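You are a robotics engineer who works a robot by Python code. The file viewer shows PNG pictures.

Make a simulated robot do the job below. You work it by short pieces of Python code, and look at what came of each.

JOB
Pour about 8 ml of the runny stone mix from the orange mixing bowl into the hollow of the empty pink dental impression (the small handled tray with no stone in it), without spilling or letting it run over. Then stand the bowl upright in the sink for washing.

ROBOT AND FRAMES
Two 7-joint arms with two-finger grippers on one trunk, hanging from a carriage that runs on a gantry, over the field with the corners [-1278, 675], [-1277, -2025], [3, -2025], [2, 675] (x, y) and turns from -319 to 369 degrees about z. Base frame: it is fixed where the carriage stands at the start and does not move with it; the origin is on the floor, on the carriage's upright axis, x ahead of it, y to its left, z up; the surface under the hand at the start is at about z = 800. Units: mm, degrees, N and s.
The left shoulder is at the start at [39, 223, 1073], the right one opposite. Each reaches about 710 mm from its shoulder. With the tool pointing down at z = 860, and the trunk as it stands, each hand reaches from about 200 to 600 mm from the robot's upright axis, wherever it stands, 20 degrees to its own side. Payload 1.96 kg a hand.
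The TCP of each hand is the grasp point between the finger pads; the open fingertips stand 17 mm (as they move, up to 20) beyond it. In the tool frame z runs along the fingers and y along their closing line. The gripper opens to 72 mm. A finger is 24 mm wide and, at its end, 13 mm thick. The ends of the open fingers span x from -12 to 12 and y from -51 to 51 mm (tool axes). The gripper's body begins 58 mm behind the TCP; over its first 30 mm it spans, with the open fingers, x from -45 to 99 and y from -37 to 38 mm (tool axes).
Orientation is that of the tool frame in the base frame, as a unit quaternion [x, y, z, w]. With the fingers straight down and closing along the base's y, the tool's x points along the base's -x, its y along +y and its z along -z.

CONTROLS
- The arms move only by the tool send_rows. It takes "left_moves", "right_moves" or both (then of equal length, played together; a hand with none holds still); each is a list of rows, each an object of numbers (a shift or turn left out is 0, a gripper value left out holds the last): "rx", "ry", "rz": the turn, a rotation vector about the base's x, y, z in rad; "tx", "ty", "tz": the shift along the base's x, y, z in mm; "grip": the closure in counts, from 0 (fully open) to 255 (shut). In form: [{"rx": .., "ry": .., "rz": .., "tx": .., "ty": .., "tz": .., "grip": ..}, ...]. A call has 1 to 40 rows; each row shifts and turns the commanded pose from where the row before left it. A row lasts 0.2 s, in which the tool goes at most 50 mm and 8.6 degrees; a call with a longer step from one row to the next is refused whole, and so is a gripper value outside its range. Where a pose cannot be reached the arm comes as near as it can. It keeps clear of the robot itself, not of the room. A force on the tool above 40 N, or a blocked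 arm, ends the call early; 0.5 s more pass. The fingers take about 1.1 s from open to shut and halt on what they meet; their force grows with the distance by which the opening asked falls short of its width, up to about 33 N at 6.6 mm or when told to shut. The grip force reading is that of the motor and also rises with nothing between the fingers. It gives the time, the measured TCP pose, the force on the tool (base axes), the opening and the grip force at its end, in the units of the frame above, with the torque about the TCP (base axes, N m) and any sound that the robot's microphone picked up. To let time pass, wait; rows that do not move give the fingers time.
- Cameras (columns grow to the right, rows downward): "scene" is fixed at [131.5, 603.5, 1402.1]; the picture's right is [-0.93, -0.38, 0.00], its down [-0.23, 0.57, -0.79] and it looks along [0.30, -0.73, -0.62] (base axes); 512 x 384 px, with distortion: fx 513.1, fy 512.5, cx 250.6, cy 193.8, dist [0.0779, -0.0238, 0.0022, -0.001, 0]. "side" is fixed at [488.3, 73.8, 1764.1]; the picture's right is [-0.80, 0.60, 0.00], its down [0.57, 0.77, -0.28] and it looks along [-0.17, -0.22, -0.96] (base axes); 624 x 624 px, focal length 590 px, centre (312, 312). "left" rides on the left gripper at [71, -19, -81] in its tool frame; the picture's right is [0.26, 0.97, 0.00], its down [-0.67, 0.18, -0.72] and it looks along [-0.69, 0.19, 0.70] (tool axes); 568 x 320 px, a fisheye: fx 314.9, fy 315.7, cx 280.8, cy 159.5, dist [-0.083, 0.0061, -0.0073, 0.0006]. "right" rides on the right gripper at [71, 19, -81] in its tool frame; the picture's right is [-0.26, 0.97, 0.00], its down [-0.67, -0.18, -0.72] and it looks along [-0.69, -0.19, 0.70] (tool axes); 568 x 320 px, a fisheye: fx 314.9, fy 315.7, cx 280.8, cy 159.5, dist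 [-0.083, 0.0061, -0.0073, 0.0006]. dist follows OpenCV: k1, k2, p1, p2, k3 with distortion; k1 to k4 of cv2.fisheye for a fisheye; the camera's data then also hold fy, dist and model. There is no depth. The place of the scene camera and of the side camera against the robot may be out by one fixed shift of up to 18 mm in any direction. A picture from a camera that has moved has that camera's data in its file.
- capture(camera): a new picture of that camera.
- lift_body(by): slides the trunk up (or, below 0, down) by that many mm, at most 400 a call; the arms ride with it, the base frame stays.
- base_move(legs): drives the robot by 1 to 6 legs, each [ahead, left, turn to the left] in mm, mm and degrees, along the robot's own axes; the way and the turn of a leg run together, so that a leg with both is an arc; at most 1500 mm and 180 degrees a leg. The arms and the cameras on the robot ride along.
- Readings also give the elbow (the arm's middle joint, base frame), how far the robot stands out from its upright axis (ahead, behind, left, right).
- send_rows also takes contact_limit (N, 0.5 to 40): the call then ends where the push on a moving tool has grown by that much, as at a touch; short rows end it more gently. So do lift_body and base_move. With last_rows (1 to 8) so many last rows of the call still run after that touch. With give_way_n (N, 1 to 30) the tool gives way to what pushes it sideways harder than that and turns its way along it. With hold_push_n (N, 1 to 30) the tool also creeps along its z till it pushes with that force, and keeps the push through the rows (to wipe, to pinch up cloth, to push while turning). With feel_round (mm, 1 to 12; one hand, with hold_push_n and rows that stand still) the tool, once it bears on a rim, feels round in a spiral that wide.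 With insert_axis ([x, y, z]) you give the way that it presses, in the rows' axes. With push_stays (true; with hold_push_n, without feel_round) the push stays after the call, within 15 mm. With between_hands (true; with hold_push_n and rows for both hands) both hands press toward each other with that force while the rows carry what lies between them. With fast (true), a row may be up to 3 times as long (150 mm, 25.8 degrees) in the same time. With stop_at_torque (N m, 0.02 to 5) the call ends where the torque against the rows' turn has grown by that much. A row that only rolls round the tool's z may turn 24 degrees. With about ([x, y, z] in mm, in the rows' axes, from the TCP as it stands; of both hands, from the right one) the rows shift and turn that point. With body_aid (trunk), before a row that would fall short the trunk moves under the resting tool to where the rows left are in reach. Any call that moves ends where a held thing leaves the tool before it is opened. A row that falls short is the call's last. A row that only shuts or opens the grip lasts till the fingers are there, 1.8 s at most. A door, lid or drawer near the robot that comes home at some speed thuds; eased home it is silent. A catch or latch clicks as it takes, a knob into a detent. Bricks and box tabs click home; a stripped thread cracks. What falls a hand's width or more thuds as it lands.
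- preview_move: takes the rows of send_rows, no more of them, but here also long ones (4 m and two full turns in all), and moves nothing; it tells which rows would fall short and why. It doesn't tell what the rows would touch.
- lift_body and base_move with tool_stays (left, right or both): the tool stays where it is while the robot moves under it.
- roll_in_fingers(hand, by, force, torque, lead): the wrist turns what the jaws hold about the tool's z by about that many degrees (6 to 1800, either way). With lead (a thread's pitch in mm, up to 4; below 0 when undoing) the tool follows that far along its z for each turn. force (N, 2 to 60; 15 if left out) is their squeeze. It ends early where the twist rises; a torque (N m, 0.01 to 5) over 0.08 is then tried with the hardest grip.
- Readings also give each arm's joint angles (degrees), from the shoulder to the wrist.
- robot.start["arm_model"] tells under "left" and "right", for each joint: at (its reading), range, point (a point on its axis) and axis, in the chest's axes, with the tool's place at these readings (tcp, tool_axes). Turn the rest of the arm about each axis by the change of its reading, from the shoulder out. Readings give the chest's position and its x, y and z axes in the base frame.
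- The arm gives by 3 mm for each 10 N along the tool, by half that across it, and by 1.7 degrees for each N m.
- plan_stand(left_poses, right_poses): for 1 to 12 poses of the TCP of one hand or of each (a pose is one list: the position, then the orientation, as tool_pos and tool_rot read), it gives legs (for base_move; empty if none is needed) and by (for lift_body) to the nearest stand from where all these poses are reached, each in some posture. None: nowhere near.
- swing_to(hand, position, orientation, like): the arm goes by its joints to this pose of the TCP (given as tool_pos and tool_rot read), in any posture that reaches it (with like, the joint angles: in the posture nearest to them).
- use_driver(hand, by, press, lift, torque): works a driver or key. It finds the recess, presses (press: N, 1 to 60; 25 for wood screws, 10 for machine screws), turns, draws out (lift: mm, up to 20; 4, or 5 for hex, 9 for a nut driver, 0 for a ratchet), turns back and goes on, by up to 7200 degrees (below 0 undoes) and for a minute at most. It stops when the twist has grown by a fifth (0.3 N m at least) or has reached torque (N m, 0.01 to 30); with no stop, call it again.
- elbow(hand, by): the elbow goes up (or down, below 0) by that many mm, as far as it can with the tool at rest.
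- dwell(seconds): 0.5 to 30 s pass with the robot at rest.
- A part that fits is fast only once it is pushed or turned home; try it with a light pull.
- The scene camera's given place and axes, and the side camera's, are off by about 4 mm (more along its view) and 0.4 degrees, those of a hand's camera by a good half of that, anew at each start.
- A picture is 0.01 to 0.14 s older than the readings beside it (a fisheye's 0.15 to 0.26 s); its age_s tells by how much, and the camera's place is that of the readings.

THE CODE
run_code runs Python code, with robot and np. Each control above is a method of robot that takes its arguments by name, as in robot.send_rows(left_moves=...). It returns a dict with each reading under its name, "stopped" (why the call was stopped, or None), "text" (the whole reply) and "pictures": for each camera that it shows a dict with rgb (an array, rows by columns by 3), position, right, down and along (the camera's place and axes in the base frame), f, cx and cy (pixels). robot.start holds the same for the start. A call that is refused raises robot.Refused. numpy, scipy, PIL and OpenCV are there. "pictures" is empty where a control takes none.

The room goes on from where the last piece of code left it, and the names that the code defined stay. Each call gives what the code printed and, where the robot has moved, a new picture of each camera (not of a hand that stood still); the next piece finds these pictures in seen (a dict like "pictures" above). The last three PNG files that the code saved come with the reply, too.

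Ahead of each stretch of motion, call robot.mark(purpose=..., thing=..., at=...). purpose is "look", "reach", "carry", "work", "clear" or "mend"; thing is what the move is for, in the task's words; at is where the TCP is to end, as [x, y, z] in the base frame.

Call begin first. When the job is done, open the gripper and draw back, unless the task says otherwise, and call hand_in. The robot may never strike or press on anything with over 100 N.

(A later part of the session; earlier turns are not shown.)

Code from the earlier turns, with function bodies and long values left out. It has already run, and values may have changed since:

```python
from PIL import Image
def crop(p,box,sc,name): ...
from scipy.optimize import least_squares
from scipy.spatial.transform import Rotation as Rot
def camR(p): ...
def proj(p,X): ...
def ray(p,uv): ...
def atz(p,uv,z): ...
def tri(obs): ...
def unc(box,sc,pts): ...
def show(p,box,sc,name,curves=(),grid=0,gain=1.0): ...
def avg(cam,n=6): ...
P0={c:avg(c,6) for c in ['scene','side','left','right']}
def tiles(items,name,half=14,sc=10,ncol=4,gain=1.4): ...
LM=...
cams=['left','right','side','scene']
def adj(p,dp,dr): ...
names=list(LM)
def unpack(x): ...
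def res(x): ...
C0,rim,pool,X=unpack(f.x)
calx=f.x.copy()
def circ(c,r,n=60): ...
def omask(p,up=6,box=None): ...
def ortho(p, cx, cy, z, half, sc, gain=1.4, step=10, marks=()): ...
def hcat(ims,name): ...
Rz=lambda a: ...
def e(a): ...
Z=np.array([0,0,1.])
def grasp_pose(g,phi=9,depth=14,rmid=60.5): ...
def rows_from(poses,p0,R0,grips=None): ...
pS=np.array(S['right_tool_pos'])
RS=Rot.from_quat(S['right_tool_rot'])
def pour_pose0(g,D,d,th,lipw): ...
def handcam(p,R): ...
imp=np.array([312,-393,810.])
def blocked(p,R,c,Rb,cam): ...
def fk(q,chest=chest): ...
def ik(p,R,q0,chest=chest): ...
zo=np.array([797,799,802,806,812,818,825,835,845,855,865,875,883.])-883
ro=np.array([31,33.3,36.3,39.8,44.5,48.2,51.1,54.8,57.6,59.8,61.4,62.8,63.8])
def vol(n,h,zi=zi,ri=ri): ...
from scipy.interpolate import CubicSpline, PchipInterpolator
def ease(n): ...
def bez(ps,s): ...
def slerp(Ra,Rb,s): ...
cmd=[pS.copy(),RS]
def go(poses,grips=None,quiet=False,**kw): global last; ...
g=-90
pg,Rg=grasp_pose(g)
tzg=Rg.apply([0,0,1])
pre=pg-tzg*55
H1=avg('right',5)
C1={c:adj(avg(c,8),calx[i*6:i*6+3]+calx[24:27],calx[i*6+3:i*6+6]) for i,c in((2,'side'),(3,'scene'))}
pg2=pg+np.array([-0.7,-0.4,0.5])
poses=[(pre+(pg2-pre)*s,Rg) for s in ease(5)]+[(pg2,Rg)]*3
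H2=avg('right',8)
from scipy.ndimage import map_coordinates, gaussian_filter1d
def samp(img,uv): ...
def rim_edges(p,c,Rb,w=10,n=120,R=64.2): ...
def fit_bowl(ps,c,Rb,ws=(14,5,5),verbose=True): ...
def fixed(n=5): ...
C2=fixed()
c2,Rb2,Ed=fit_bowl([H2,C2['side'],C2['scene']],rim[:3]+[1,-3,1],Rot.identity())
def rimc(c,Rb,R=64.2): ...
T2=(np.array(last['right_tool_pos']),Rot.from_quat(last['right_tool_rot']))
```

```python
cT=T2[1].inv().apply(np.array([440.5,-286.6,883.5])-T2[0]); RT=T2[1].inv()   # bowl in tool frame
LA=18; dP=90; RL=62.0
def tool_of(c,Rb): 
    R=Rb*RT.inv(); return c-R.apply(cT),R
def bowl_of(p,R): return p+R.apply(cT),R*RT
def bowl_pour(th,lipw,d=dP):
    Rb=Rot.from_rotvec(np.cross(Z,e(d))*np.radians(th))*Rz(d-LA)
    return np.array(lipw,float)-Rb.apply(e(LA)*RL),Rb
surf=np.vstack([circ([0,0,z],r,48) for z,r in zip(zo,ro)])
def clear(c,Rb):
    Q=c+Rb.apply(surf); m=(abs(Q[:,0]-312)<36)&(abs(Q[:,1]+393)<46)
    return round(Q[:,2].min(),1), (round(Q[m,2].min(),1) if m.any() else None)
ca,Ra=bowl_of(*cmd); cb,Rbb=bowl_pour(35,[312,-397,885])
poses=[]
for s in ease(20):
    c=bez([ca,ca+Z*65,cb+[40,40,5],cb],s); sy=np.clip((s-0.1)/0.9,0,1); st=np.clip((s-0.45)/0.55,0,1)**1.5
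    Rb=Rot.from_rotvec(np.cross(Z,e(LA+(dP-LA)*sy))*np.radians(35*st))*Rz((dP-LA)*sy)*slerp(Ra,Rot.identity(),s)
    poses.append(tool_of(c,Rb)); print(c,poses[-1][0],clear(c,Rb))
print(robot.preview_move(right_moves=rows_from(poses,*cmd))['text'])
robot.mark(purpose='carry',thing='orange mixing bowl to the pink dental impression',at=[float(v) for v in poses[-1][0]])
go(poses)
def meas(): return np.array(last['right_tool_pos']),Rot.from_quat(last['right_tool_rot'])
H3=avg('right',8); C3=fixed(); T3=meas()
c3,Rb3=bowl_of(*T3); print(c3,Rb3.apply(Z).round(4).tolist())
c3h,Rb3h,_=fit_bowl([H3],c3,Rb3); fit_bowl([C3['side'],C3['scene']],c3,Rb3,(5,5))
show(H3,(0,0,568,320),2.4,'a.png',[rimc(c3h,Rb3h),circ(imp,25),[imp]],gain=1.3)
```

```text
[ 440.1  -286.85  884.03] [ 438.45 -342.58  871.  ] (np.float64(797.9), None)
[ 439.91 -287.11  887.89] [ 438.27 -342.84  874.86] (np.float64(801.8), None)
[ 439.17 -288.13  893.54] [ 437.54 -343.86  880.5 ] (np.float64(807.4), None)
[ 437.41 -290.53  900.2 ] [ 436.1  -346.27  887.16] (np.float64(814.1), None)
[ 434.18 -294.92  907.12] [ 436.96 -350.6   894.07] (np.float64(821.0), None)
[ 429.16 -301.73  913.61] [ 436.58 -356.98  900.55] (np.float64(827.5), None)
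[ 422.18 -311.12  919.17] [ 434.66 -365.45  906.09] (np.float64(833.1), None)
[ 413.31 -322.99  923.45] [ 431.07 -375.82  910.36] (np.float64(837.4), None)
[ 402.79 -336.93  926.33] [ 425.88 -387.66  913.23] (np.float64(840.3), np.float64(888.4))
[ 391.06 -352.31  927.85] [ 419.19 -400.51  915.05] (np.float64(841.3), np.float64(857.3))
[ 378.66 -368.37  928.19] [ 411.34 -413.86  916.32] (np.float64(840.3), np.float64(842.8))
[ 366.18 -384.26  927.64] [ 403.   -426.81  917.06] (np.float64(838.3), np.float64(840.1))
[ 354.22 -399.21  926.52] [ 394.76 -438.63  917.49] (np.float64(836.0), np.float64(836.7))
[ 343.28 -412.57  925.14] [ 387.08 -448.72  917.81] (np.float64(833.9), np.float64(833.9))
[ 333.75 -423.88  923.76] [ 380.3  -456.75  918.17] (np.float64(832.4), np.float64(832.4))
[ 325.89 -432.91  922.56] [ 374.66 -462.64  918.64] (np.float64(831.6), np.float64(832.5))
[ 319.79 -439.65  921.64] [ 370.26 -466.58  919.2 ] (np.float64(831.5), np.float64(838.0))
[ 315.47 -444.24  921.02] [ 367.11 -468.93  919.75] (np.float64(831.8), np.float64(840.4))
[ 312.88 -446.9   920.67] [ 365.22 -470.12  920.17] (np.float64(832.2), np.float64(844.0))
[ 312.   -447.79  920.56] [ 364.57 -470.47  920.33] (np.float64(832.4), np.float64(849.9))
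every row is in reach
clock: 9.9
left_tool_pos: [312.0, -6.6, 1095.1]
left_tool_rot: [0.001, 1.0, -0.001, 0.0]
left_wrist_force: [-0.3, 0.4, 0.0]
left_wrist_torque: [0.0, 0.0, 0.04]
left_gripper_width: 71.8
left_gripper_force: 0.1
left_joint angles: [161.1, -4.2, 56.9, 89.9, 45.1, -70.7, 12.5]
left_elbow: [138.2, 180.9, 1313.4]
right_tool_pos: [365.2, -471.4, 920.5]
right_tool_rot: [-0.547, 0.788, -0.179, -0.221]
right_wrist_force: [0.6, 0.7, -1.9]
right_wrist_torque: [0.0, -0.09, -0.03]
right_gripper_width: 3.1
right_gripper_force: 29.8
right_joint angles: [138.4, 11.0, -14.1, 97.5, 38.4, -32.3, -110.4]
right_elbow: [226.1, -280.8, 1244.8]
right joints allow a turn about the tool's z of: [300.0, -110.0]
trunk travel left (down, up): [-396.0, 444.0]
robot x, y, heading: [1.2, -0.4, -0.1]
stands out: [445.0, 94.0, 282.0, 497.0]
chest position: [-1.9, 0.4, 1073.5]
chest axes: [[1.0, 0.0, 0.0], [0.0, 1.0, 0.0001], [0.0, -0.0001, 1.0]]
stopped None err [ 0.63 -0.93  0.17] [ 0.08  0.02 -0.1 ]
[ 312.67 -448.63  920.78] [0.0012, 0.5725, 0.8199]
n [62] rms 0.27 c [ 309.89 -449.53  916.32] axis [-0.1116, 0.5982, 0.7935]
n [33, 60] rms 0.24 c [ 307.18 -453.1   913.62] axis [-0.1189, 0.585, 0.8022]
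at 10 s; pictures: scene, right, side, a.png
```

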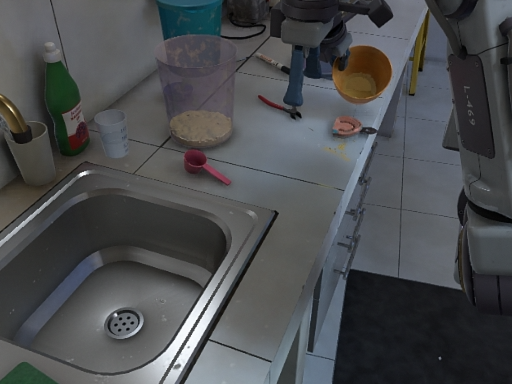

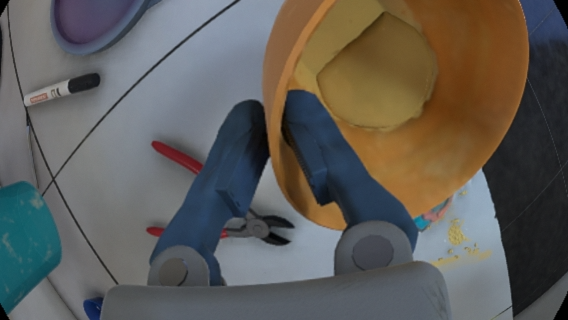

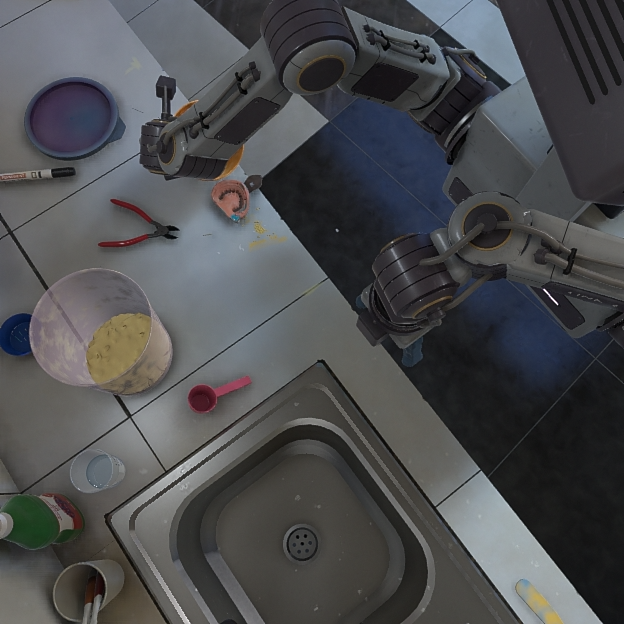

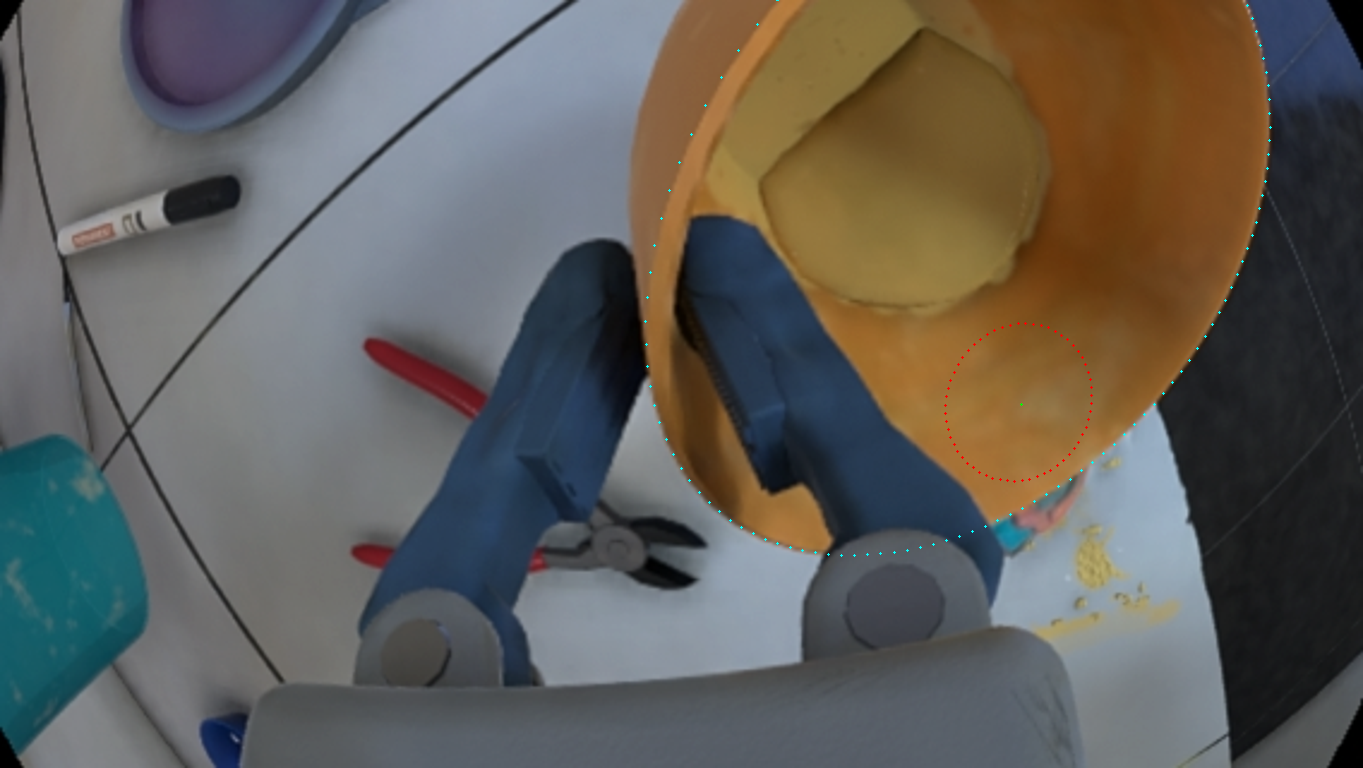

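```python
r=robot.dwell(seconds=2); print({k:r[k] for k in r if k.startswith('right') or k=='clock'})
H3b=avg('right',8); C3b=fixed()
c3h2,Rb3h2,_=fit_bowl([H3b],c3h,Rb3h); c3f,Rb3f,_=fit_bowl([C3b['side'],C3b['scene']],c3h,Rb3h,(5,5))
print(clear(c3f,Rb3f))
def cr(p,box,sc,gain=1.4):
    im=Image.fromarray(np.clip(p['rgb']*gain,0,255).astype(np.uint8)).crop(box); return im.resize((int(im.width*sc),int(im.height*sc)),Image.BICUBIC)
hcat([cr(H3,(280,0,460,160),4),cr(H3b,(280,0,460,160),4)],'a.png')
show(C3b['scene'],(315,35,410,145),9,'b.png',[rimc(c3f,Rb3f)],gain=1.5)
```

```text
{'clock': 12.3, 'right_tool_pos': [365.5, -471.1, 920.1], 'right_tool_rot': [-0.546, 0.788, -0.177, -0.222], 'right_wrist_force': [0.1, 0.0, -1.7], 'right_mean force': [-0.03, -0.06, -1.57], 'right_wrist_torque': [-0.02, -0.12, -0.02], 'right_gripper_width': 3.1, 'right_gripper_force': 30.1, 'right_joint angles': [138.4, 11.0, -14.0, 97.5, 38.4, -32.4, -110.3], 'right_elbow': [226.1, -280.8, 1244.8]}
n [62] rms 0.28 c [ 309.95 -449.39  916.2 ] axis [-0.1109, 0.5986, 0.7933]
n [32, 60] rms 0.24 c [ 307.25 -453.03  913.69] axis [-0.1177, 0.5848, 0.8026]
(np.float64(826.2), np.float64(842.5))
at 12 s; pictures: scene, side, a.png, b.png
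```

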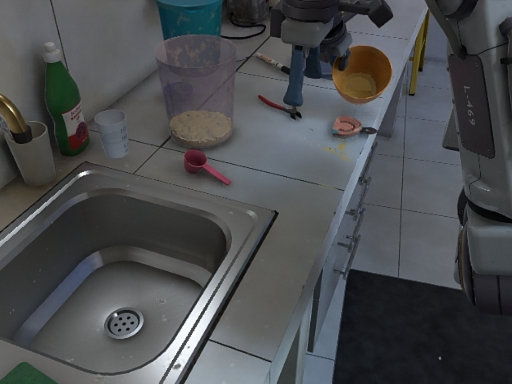

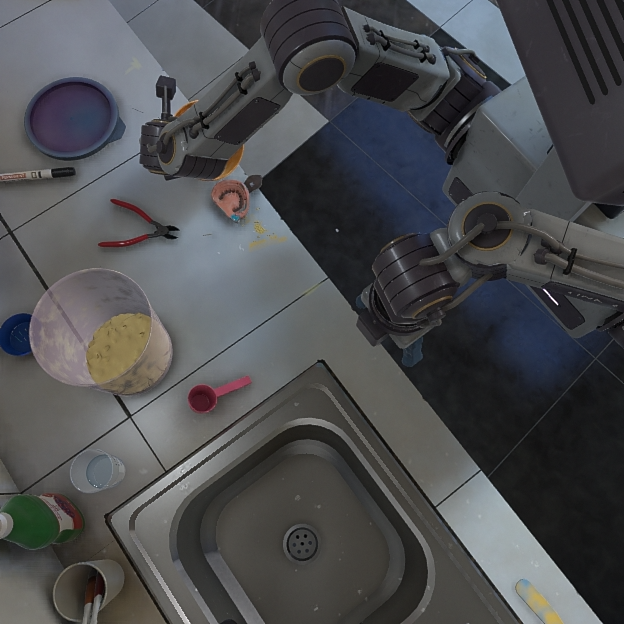

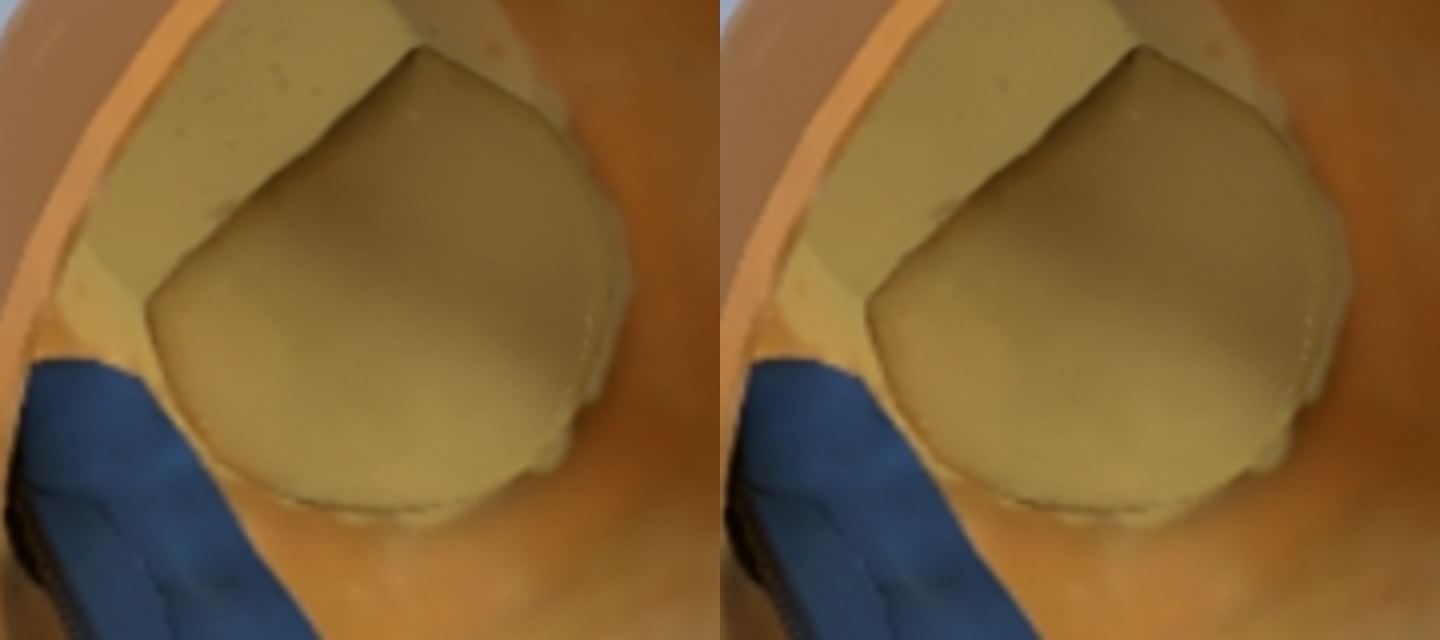

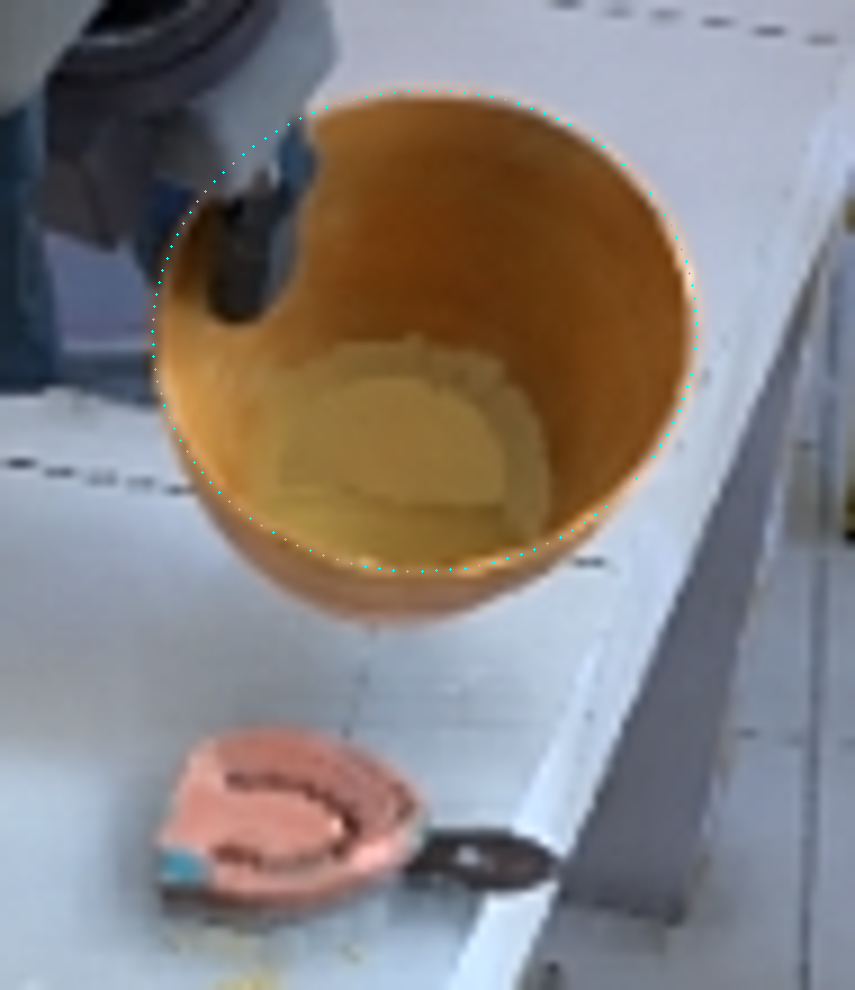

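```python
T3=(np.array(r['right_tool_pos']),Rot.from_quat(r['right_tool_rot']))
print('hand-fixed in tool',T3[1].inv().apply(c3h2-c3f),T2[1].inv().apply([1.64,0.13,2.92]))
cm=0.35*c3h2+0.65*c3f; Rm=slerp(Rb3h2,Rb3f,0.5)
cT=T3[1].inv().apply(cm-T3[0]); RT=T3[1].inv()*Rm
def lip_of(c,Rb,R=RL):
    n=Rb.apply(Z); d=-(Z-n*n[2]); d/=np.linalg.norm(d); db=Rb.inv().apply(d)
    return c+d*R, np.degrees(np.arccos(n[2])), np.degrees(np.arctan2(n[1],n[0])), np.degrees(np.arctan2(db[1],db[0]))
def tilt_path(th,lipw,n,d=None,lin=False):
    ca,Ra=bowl_of(*cmd); cb,Rbb=bowl_pour(th,lipw,dP if d is None else d); la=ca+Ra.apply(e(LA)*RL); out=[]
    for s in (np.arange(1,n+1)/n if lin else ease(n)):
        Rb=slerp(Ra,Rbb,s); l=la+(np.array(lipw)-la)*s; out.append(tool_of(l-Rb.apply(e(LA)*RL),Rb))
    return out
print(lip_of(cm,Rm))
dP=94
poses=tilt_path(53,[312,-398,853],10); poses+=[poses[-1]]*2
print([clear(*bowl_of(*p)) for p in poses])
print(robot.preview_move(right_moves=rows_from(poses,*cmd))['text'])
robot.mark(purpose='work',thing='pour stone mix from the orange mixing bowl into the pink dental impression',at=[float(v) for v in poses[-1][0]])
go(poses)
LOG=[]
def look(n=6):
    global H,C,ch,Rh,cf,Rf
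    H=avg('right',n); C=fixed(n); T=meas(); c,Rb=bowl_of(*T)
    ch,Rh,_=fit_bowl([H],c,Rb); cf,Rf,_=fit_bowl([C['side'],C['scene']],c,Rb,(5,5))
    for nm,a in(('model',(c,Rb)),('hand',(ch,Rh)),('fixed',(cf,Rf))):
        l=lip_of(*a); print(nm,l[0],np.round(l[1:],2),clear(*a))
    LOG.append(dict(H=H,C=C,T=T,ch=ch,Rh=Rh,t=last['clock']))
    l=lip_of(ch,Rh)[0]
    show(H,(270,0,568,290),4,'a.png',[rimc(ch,Rh),circ(imp,25),[l-Z*k for k in np.arange(0,l[2]-810,3)]],gain=1.3)
    l=lip_of(cf,Rf)[0]
    show(C['scene'],(315,45,410,145),9,'b.png',[rimc(cf,Rf),[imp],[l-Z*k for k in np.arange(0,l[2]-810,3)]],gain=1.5)
look()
```

```text
hand-fixed in tool [-2.3  -1.4  -4.43] [-1.65  0.58 -2.86]
(array([ 298.81, -403.18,  877.2 ]), np.float64(37.0604051166375), np.float64(100.93459487458246), np.float64(26.89969318746506))
[(np.float64(827.3), np.float64(842.8)), (np.float64(827.1), np.float64(841.8)), (np.float64(826.8), np.float64(840.2)), (np.float64(826.4), np.float64(838.3)), (np.float64(826.1), np.float64(836.6)), (np.float64(825.6), np.float64(839.1)), (np.float64(825.2), np.float64(837.0)), (np.float64(824.8), np.float64(835.3)), (np.float64(824.5), np.float64(834.1)), (np.float64(824.3), np.float64(833.7)), (np.float64(824.3), np.float64(833.7)), (np.float64(824.3), np.float64(833.7))]
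every row is in reach
clock: 14.9
left_tool_pos: [312.0, -6.6, 1095.1]
left_tool_rot: [0.001, 1.0, -0.001, 0.0]
left_wrist_force: [0.0, -1.1, 0.2]
left_mean force: [-0.12, -0.43, -0.17]
left_wrist_torque: [0.0, 0.03, 0.0]
left_gripper_width: 71.8
left_gripper_force: 0.0
left_joint angles: [161.1, -4.2, 56.9, 89.9, 45.1, -70.7, 12.5]
left_elbow: [138.2, 180.9, 1313.4]
right_tool_pos: [373.6, -453.5, 909.4]
right_tool_rot: [-0.511, 0.748, -0.267, -0.329]
right_wrist_force: [0.2, 0.2, -1.3]
right_mean force: [0.19, -0.02, -1.42]
right_wrist_torque: [0.0, -0.06, 0.0]
right_gripper_width: 3.1
right_gripper_force: 30.2
right_joint angles: [126.2, -1.1, -12.2, 94.7, 47.4, -31.8, -101.9]
right_elbow: [264.5, -224.5, 1207.2]
right joints allow a turn about the tool's z of: [290.0, -90.0]
trunk travel left (down, up): [-396.0, 444.0]
robot x, y, heading: [1.2, -0.4, -0.1]
stands out: [466.0, 94.0, 282.0, 479.0]
chest position: [-2.0, 0.4, 1073.5]
chest axes: [[1.0, 0.0, -0.0001], [0.0, 1.0, 0.0001], [0.0001, -0.0001, 1.0]]
stopped None err [ 1.43 -0.15  0.12] [-0.    0.16  0.01]
n [57] rms 0.32 c [ 319.38 -432.64  904.13] axis [-0.0471, 0.7977, 0.6012]
n [23, 77] rms 0.58 c [ 316.3  -437.39  899.77] axis [-0.0456, 0.8175, 0.5741]
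model [ 313.48 -398.14  853.3 ] [52.99 93.89 17.8 ] (np.float64(824.6), np.float64(834.0))
hand [ 317.18 -395.43  854.59] [53.04 93.38 17.49] (np.float64(825.9), np.float64(831.5))
fixed [ 314.32 -401.85  849.01] [54.97 93.19 17.39] (np.float64(822.6), np.float64(830.8))
at 17 s; pictures: scene, right, side, a.png, b.png
```

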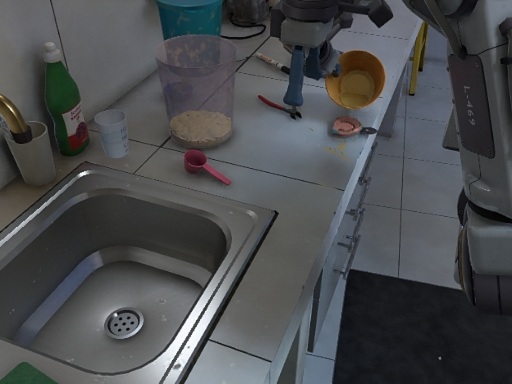

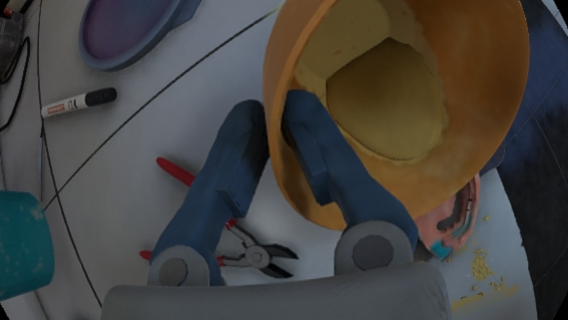

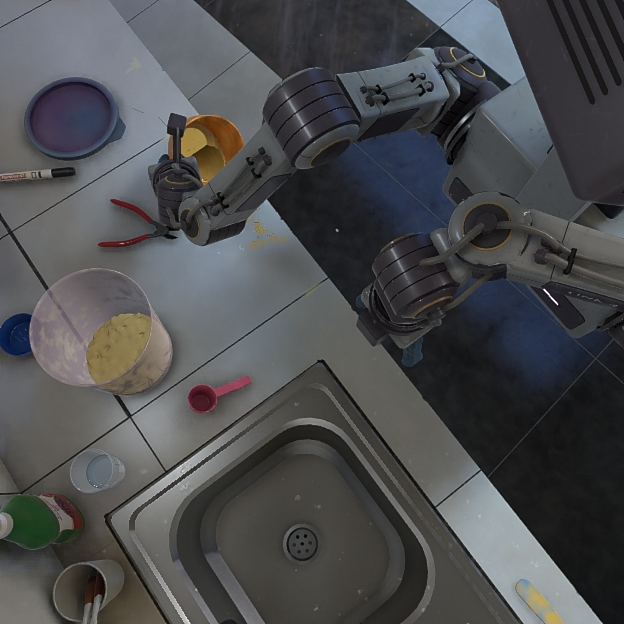

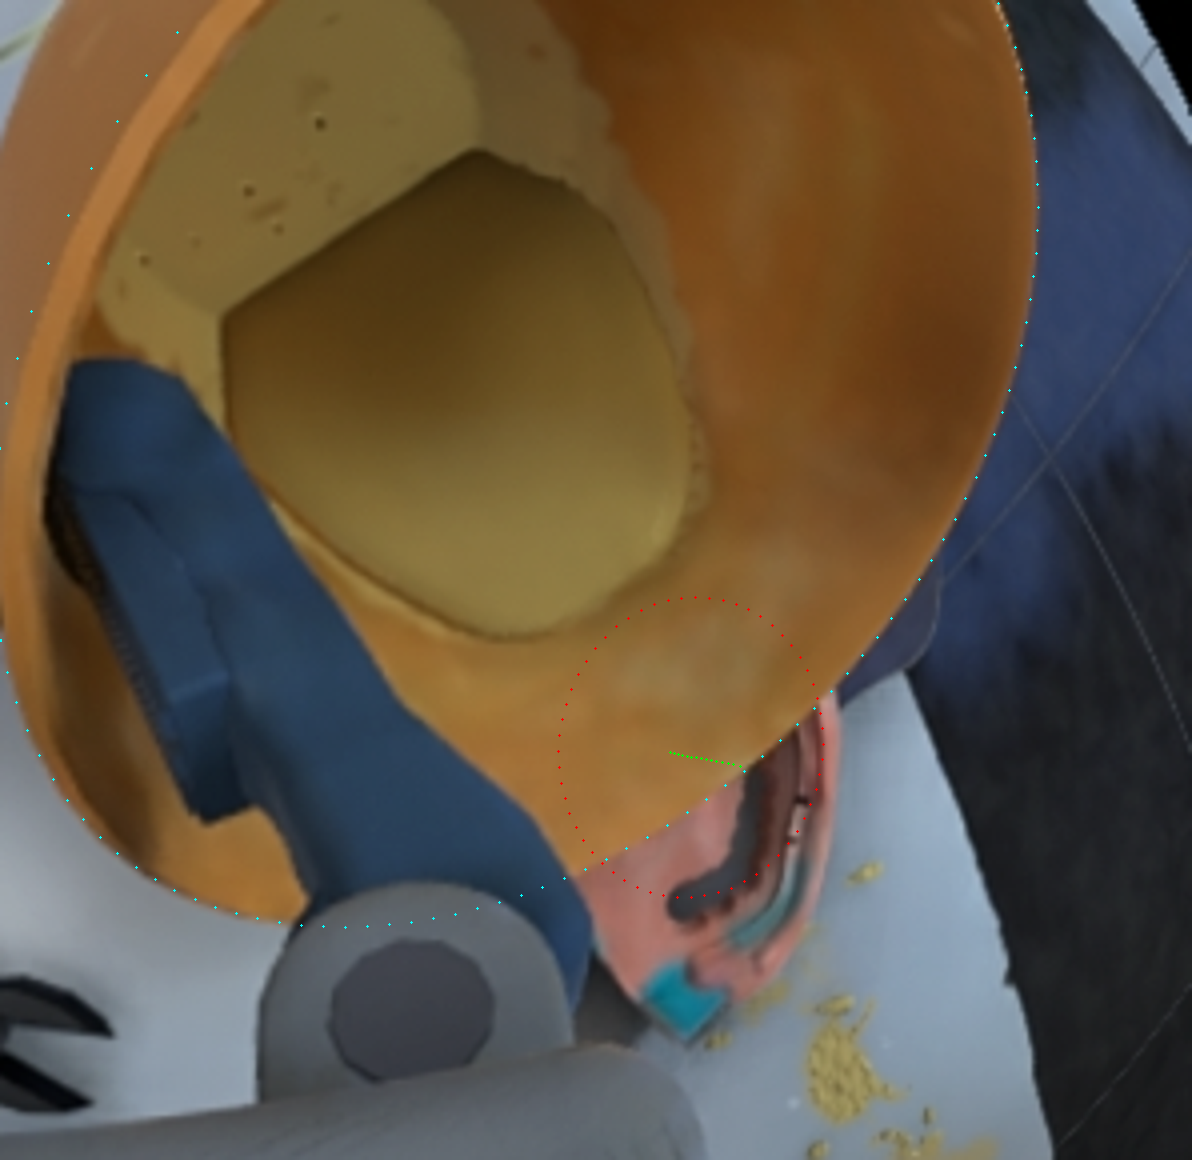

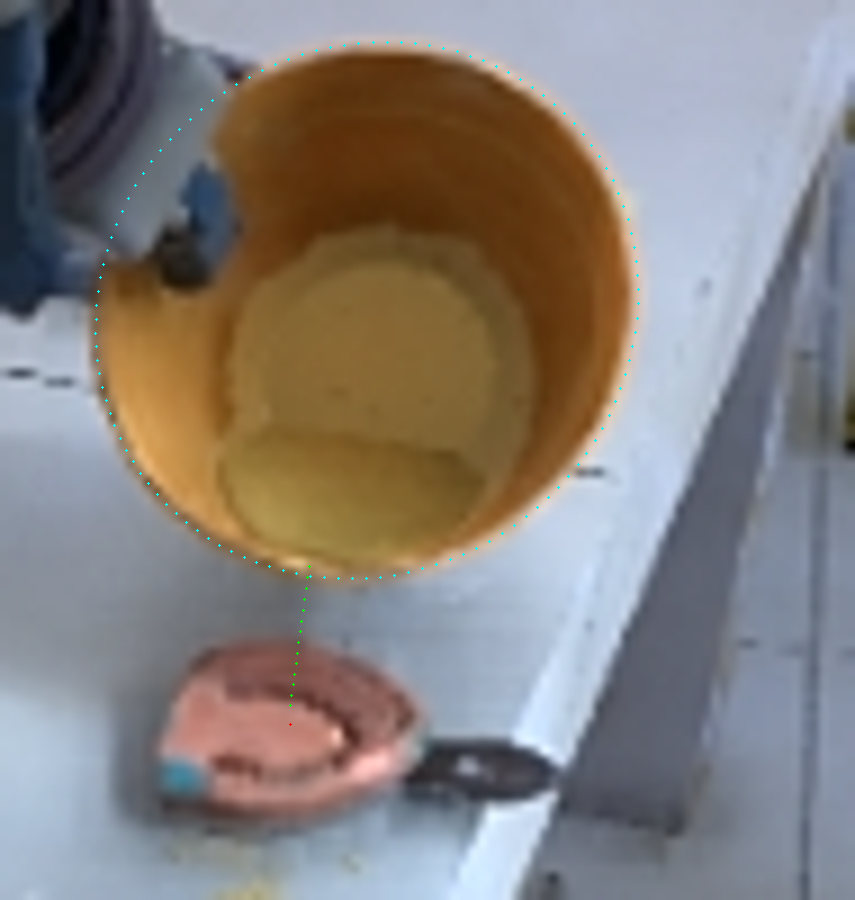

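```python
L0=LOG[0]
views=[(P0['right'],{k:v['right'] for k,v in LM.items() if 'right' in v and k!='markertip'}),
(H1,dict(plA=(93.7,157),pltip=(173.7,32.4),pltip2=(192.4,38.7),scoopend=(506.6,19.1))),
(H2,dict(plA=(72.4,205.8),pltip=(146.6,72.8),pltip2=(170.8,80.8))),
(H3,dict(plA=(151.2,142.8),plB=(145.8,229.5),pltip=(293.7,226.6),pltip2=(289.9,241.2))),
(L0['H'],dict(plA=(156.5,158.5),plB=(139.5,254.5),pltip=(298,258.3),pltip2=(292.5,275.3),blue=(440.3,249),endB=(441,225)))]
LM2={k:{c:uv for c,uv in v.items() if c!='right'} for k,v in LM.items() if k!='markertip'}
LM2['blue']={'side':unc((150,160),6,(512,345)),'scene':unc((230,70),6,(630,366))}
LM2['endB']={'side':unc((150,160),6,(505,300)),'scene':unc((230,70),6,(657,358))}
n2=list(LM2); Xi0=dict(zip(names,X)); Xi0['blue']=[331,-360,810]; Xi0['endB']=[324,-374,807]
def hadj(p,x):
    R=camR(p).T; return adj(p,R@x[:3],R@x[3:6])
def res2(x):
    Cc={c:adj(P0[c],x[i*6:i*6+3]+(x[24:27] if i>1 else 0),x[i*6+3:i*6+6]) for i,c in enumerate(cams)}; XX=dict(zip(n2,x[27:].reshape(-1,3))); r=[]
    for i,c in enumerate(cams):
        s=(1.5,0.2) if i<2 else (2.5,0.25); r+=list(x[i*6:i*6+3]/s[0])+list(x[i*6+3:i*6+6]/s[1])
    r+=list(x[24:27]/9)
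    for n in n2:
        for c,uv in LM2[n].items(): r+=list((proj(Cc[c],XX[n])[0]-uv)/(0.3 if n in('drain','cross') else 0.6))
    for p,o in views:
        q=hadj(p,x[6:12])
        for n,uv in o.items(): r+=list((proj(q,XX[n])[0]-uv)/0.9)
    return np.array(r)
f2=least_squares(res2,np.r_[np.zeros(27),np.array([Xi0[n] for n in n2]).ravel()],loss='soft_l1')
print(f2.cost,f2.x[:24].reshape(4,6),f2.x[24:27]); print(dict(zip(n2,f2.x[27:].reshape(-1,3))))
# pool outlines
PO=[(H2,np.array([441.82,-286.52,885.49]),Rot.from_rotvec([0.005,-0.004,0]),unc((0,0),2.4,[(716,130),(728,175),(760,215),(800,238),(850,248),(900,243),(950,220),(990,185),(1018,135),(1028,80),(1020,30)])),
(H3b,c3h2,Rb3h2,unc((280,0),4,[(147,305),(200,252),(280,182),(350,113),(418,46),(480,80),(545,125),(590,180),(615,260),(605,340),(575,410),(520,462),(440,503),(370,511),(290,498),(215,458),(170,385)])),
(L0['H'],L0['ch'],L0['Rh'],unc((270,0),4,[(222,318),(300,265),(400,198),(478,149),(565,182),(615,235),(660,320),(690,420),(690,500),(660,555),(600,608),(530,637),(470,632),(400,600),(320,545),(270,490),(228,420)]))]
def pool_pts(p,c,Rb,uv,h): return Rb.inv().apply(atz(p,uv,c[2]+h)-c)
zk=np.array([-80,-71,-62,-52,-40,-28,-14,0.])
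def prof(x):
    zf=x[0]; zz=np.linspace(zf,0,60); return zz,CubicSpline(zk,x[1:9],bc_type='natural')(zz)
def wall_res(B,zz,rr):
    rad=np.hypot(B[:,0],B[:,1]); dw=(np.interp(B[:,2],zz,rr)-rad)*0.85; df=B[:,2]-zz[0]
    return np.minimum(dw,df)
def fit_prof(PO,nconst):
    h0=[]
    for p,c,Rb,uv in PO:
        n=Rb.inv().apply(Z); hs=np.arange(-90,-30,.5); h0.append(hs[np.argmin([abs(vol(n,h)-30) for h in hs])])
    def r(x):
        zz,rr=prof(x); o=[]; V=[]
        for (p,c,Rb,uv),h in zip(PO,x[9:]):
            o+=list(wall_res(pool_pts(p,c,Rb,uv,h),zz,rr)/0.5); V.append(vol(Rb.inv().apply(Z),h,zz,rr))
        t=np.interp(zk,zo,ro)-x[1:9]
        o+=list((t-3.5)/2)+list(np.diff(t)/0.8)+[(x[8]-61.7)/0.4]+list(np.diff(V[:nconst])/1.5)
        r.V=V; return np.array(o)
    f=least_squares(r,np.r_[-81,np.interp(zk,zo,ro)-4,h0]); r(f.x)
    print('cost',round(f.cost,1),'floor',f.x[0].round(1),'r',f.x[1:9],'h',f.x[9:],'V',np.array(r.V)); return f
fp=fit_prof(PO,3); zz,rr=prof(fp.x); print(fp.fun.round(1))
fit_prof(PO,1)
for th in range(58,76,1):
    t=np.radians(th); print(th,round(vol([-np.sin(t),0,np.cos(t)],-np.sin(t)*rr[-1],zz,rr),1),end='; ')
hcat([ortho(hadj(L0['H'],f2.x[6:12]),310,-385,809,55,6),ortho(C1['side'],310,-385,809,55,6)],'a.png')
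```

```text
7.0363866095139045 [[ 0.79  0.03  0.32 -0.06 -0.16  0.11]
 [ 0.9  -1.14  1.15 -0.14  0.14  0.03]
 [-0.62 -0.14  0.28  0.13  0.1   0.07]
 [ 0.91  0.56 -0.31  0.06 -0.02  0.05]] [ 3.45  6.51 -0.31]
{'drain': array([566.33, 156.24, 646.93]), 'sinkback': array([777.29, -68.33, 800.24]), 'sinkfront': array([362.09, -65.22, 800.29]), 'scoopend': array([ 474.69, -109.84,  801.5 ]), 'plA': array([ 490.12, -520.63,  806.09]), 'plB': array([ 551.58, -459.66,  807.3 ]), 'cross': array([ 665.54, -175.62,  799.34]), 'pltip': array([ 422.58, -400.15,  803.85]), 'pltip2': array([ 432.79, -390.13,  803.43]), 'blue': array([ 332.19, -357.42,  812.54]), 'endB': array([ 324.72, -371.55,  809.94])}
cost 33.8 floor -81.3 r [31.9  40.46 45.65 48.27 52.84 55.93 58.8  61.45] h [-73.35 -67.95 -61.76] V [30.34 24.12 23.51]
[ 0.9 -0.2 -0.5 -0.5 -0.7 -1.3 -0.9 -0.9  0.1  0.2 -0.2  0.7  0.   0.1 -1.  -2.2  1.7  0.6 -0.8 -1.7 -0.1  1.3  2.7  1.7  0.9  0.4 -0.7  0.6 -0.   0.  -0.1
  0.3  0.3  1.2 -0.8 -0.4 -0.5  0.5  0.9 -0.2 -0.5 -0.7 -1.4  1.   0.8  0.9  0.3  0.1  0.8  0.3  0.2 -0.2 -0.6 -1.5 -0.3  1.6 -1.1 -0.4 -0.9 -1.  -0.6 -4.1
 -0.4]
cost 20.8 floor -82.0 r [32.66 40.69 46.1  48.8  53.41 56.35 59.02 61.49] h [-73.37 -68.65 -62.32] V [33.17 23.58 23.37]
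58 60.8; 59 55.2; 60 49.8; 61 44.7; 62 39.8; 63 35.2; 64 30.8; 65 26.7; 66 22.8; 67 19.2; 68 15.9; 69 12.8; 70 10.1; 71 7.7; 72 5.6; 73 3.9; 74 2.5; 75 1.4;
at 17 s; pictures: a.png
```

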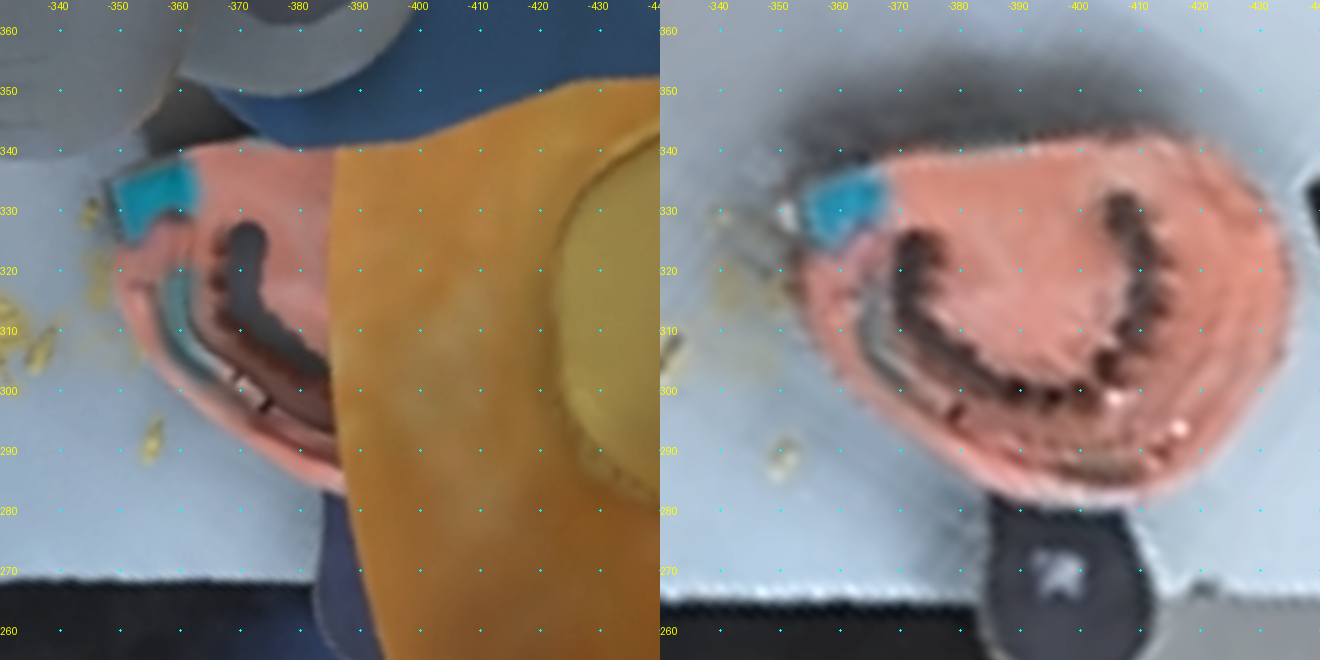

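```python
calx=f2.x.copy(); imp=np.array([312.5,-390.5,812.])
def look(n=6,fx=True):
    global H,C,ch,Rh,cf,Rf
    H=hadj(avg('right',n),calx[6:12]); C=fixed(n); T=meas(); c,Rb=bowl_of(*T)
    ch,Rh,_=fit_bowl([H],c,Rb); cf,Rf,_=fit_bowl([C['side'],C['scene']],c,Rb,(5,5))
    for nm,a in(('model',(c,Rb)),('hand',(ch,Rh)),('fixed',(cf,Rf))):
        l=lip_of(*a); print(nm,l[0],np.round(l[1:],2),clear(*a))
    LOG.append(dict(H=H,C=C,T=T,ch=ch,Rh=Rh,t=last['clock']))
    l=lip_of(ch,Rh)[0]
    show(H,(290,10,530,280),4.5,'a.png',[rimc(ch,Rh),[imp],[l-Z*k for k in np.arange(0,l[2]-812,5)]] if fx else [],gain=1.5)
    l=lip_of(cf,Rf)[0]
    show(C['scene'],(315,65,395,145),11,'b.png',[rimc(cf,Rf),[imp],[l-Z*k for k in np.arange(0,l[2]-812,3)]] if fx else [],gain=1.5)
c,Rb,_=fit_bowl([hadj(L0['H'],calx[6:12])],L0['ch'],L0['Rh']); print(lip_of(c,Rb))
Cn=fixed(); c_,Rb_,_=fit_bowl([Cn['side'],Cn['scene']],c,Rb,(5,5)); print(lip_of(c_,Rb_))
poses=tilt_path(62,[308.5,-397,842],8); poses+=[poses[-1]]*3
print([clear(*bowl_of(*p)) for p in poses][-1])
robot.mark(purpose='work',thing='pour stone mix from the orange mixing bowl into the pink dental impression',at=[float(v) for v in poses[-1][0]])
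go(poses); look()
```

```text
n [57] rms 0.31 c [ 318.14 -433.08  903.02] axis [-0.0477, 0.7951, 0.6046]
(array([ 315.9 , -395.66,  853.64]), np.float64(52.798030473460386), np.float64(93.43375405022238), np.float64(17.526803943972833))
n [22, 80] rms 0.57 c [ 317.64 -436.05  901.32] axis [-0.033, 0.8131, 0.5812]
(array([ 316.18, -400.05,  850.86]), np.float64(54.46698403063052), np.float64(92.32230686472802), np.float64(16.87587132473979))
(np.float64(823.7), np.float64(828.1))
clock: 18.8
left_tool_pos: [312.0, -6.6, 1095.1]
left_tool_rot: [0.001, 1.0, -0.001, 0.0]
left_wrist_force: [-0.3, 0.1, -0.8]
left_mean force: [0.17, -0.24, -0.05]
left_wrist_torque: [0.01, 0.02, 0.03]
left_gripper_width: 71.8
left_gripper_force: 0.0
left_joint angles: [161.1, -4.2, 56.9, 89.9, 45.1, -70.7, 12.5]
left_elbow: [138.2, 180.9, 1313.4]
right_tool_pos: [368.2, -442.9, 905.8]
right_tool_rot: [-0.481, 0.727, -0.328, -0.364]
right_wrist_force: [-0.7, -0.2, -1.0]
right_mean force: [0.14, 0.09, -1.33]
right_wrist_torque: [0.02, -0.09, 0.01]
right_gripper_width: 3.1
right_gripper_force: 29.9
right_joint angles: [122.0, -6.6, -11.2, 96.7, 52.4, -29.2, -94.8]
right_elbow: [276.3, -196.4, 1188.1]
right joints allow a turn about the tool's z of: [280.0, -90.0]
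trunk travel left (down, up): [-396.0, 444.0]
robot x, y, heading: [1.2, -0.4, -0.1]
stands out: [457.0, 94.0, 282.0, 468.0]
chest position: [-1.9, 0.4, 1073.5]
chest axes: [[1.0, 0.0, -0.0001], [0.0, 1.0, 0.0001], [0.0001, -0.0001, 1.0]]
stopped None err [ 0.19 -0.06 -1.08] [-0.08  0.08 -0.12]
n [59] rms 0.27 c [ 312.59 -422.83  895.2 ] axis [-0.0475, 0.8811, 0.4705]
n [54, 103] rms 0.26 c [ 311.85 -424.24  895.52] axis [-0.0847, 0.8753, 0.476]
model [ 308.81 -397.01  840.94] [62.08 93.83 17.9 ] (np.float64(822.8), np.float64(827.1))
hand [ 311.02 -393.7   840.49] [61.93 93.09 17.55] (np.float64(822.1), np.float64(826.5))
fixed [ 309.01 -394.86  840.99] [61.57 95.53 18.7 ] (np.float64(822.3), np.float64(826.9))
at 19 s; pictures: scene, right, side, a.png, b.png
```

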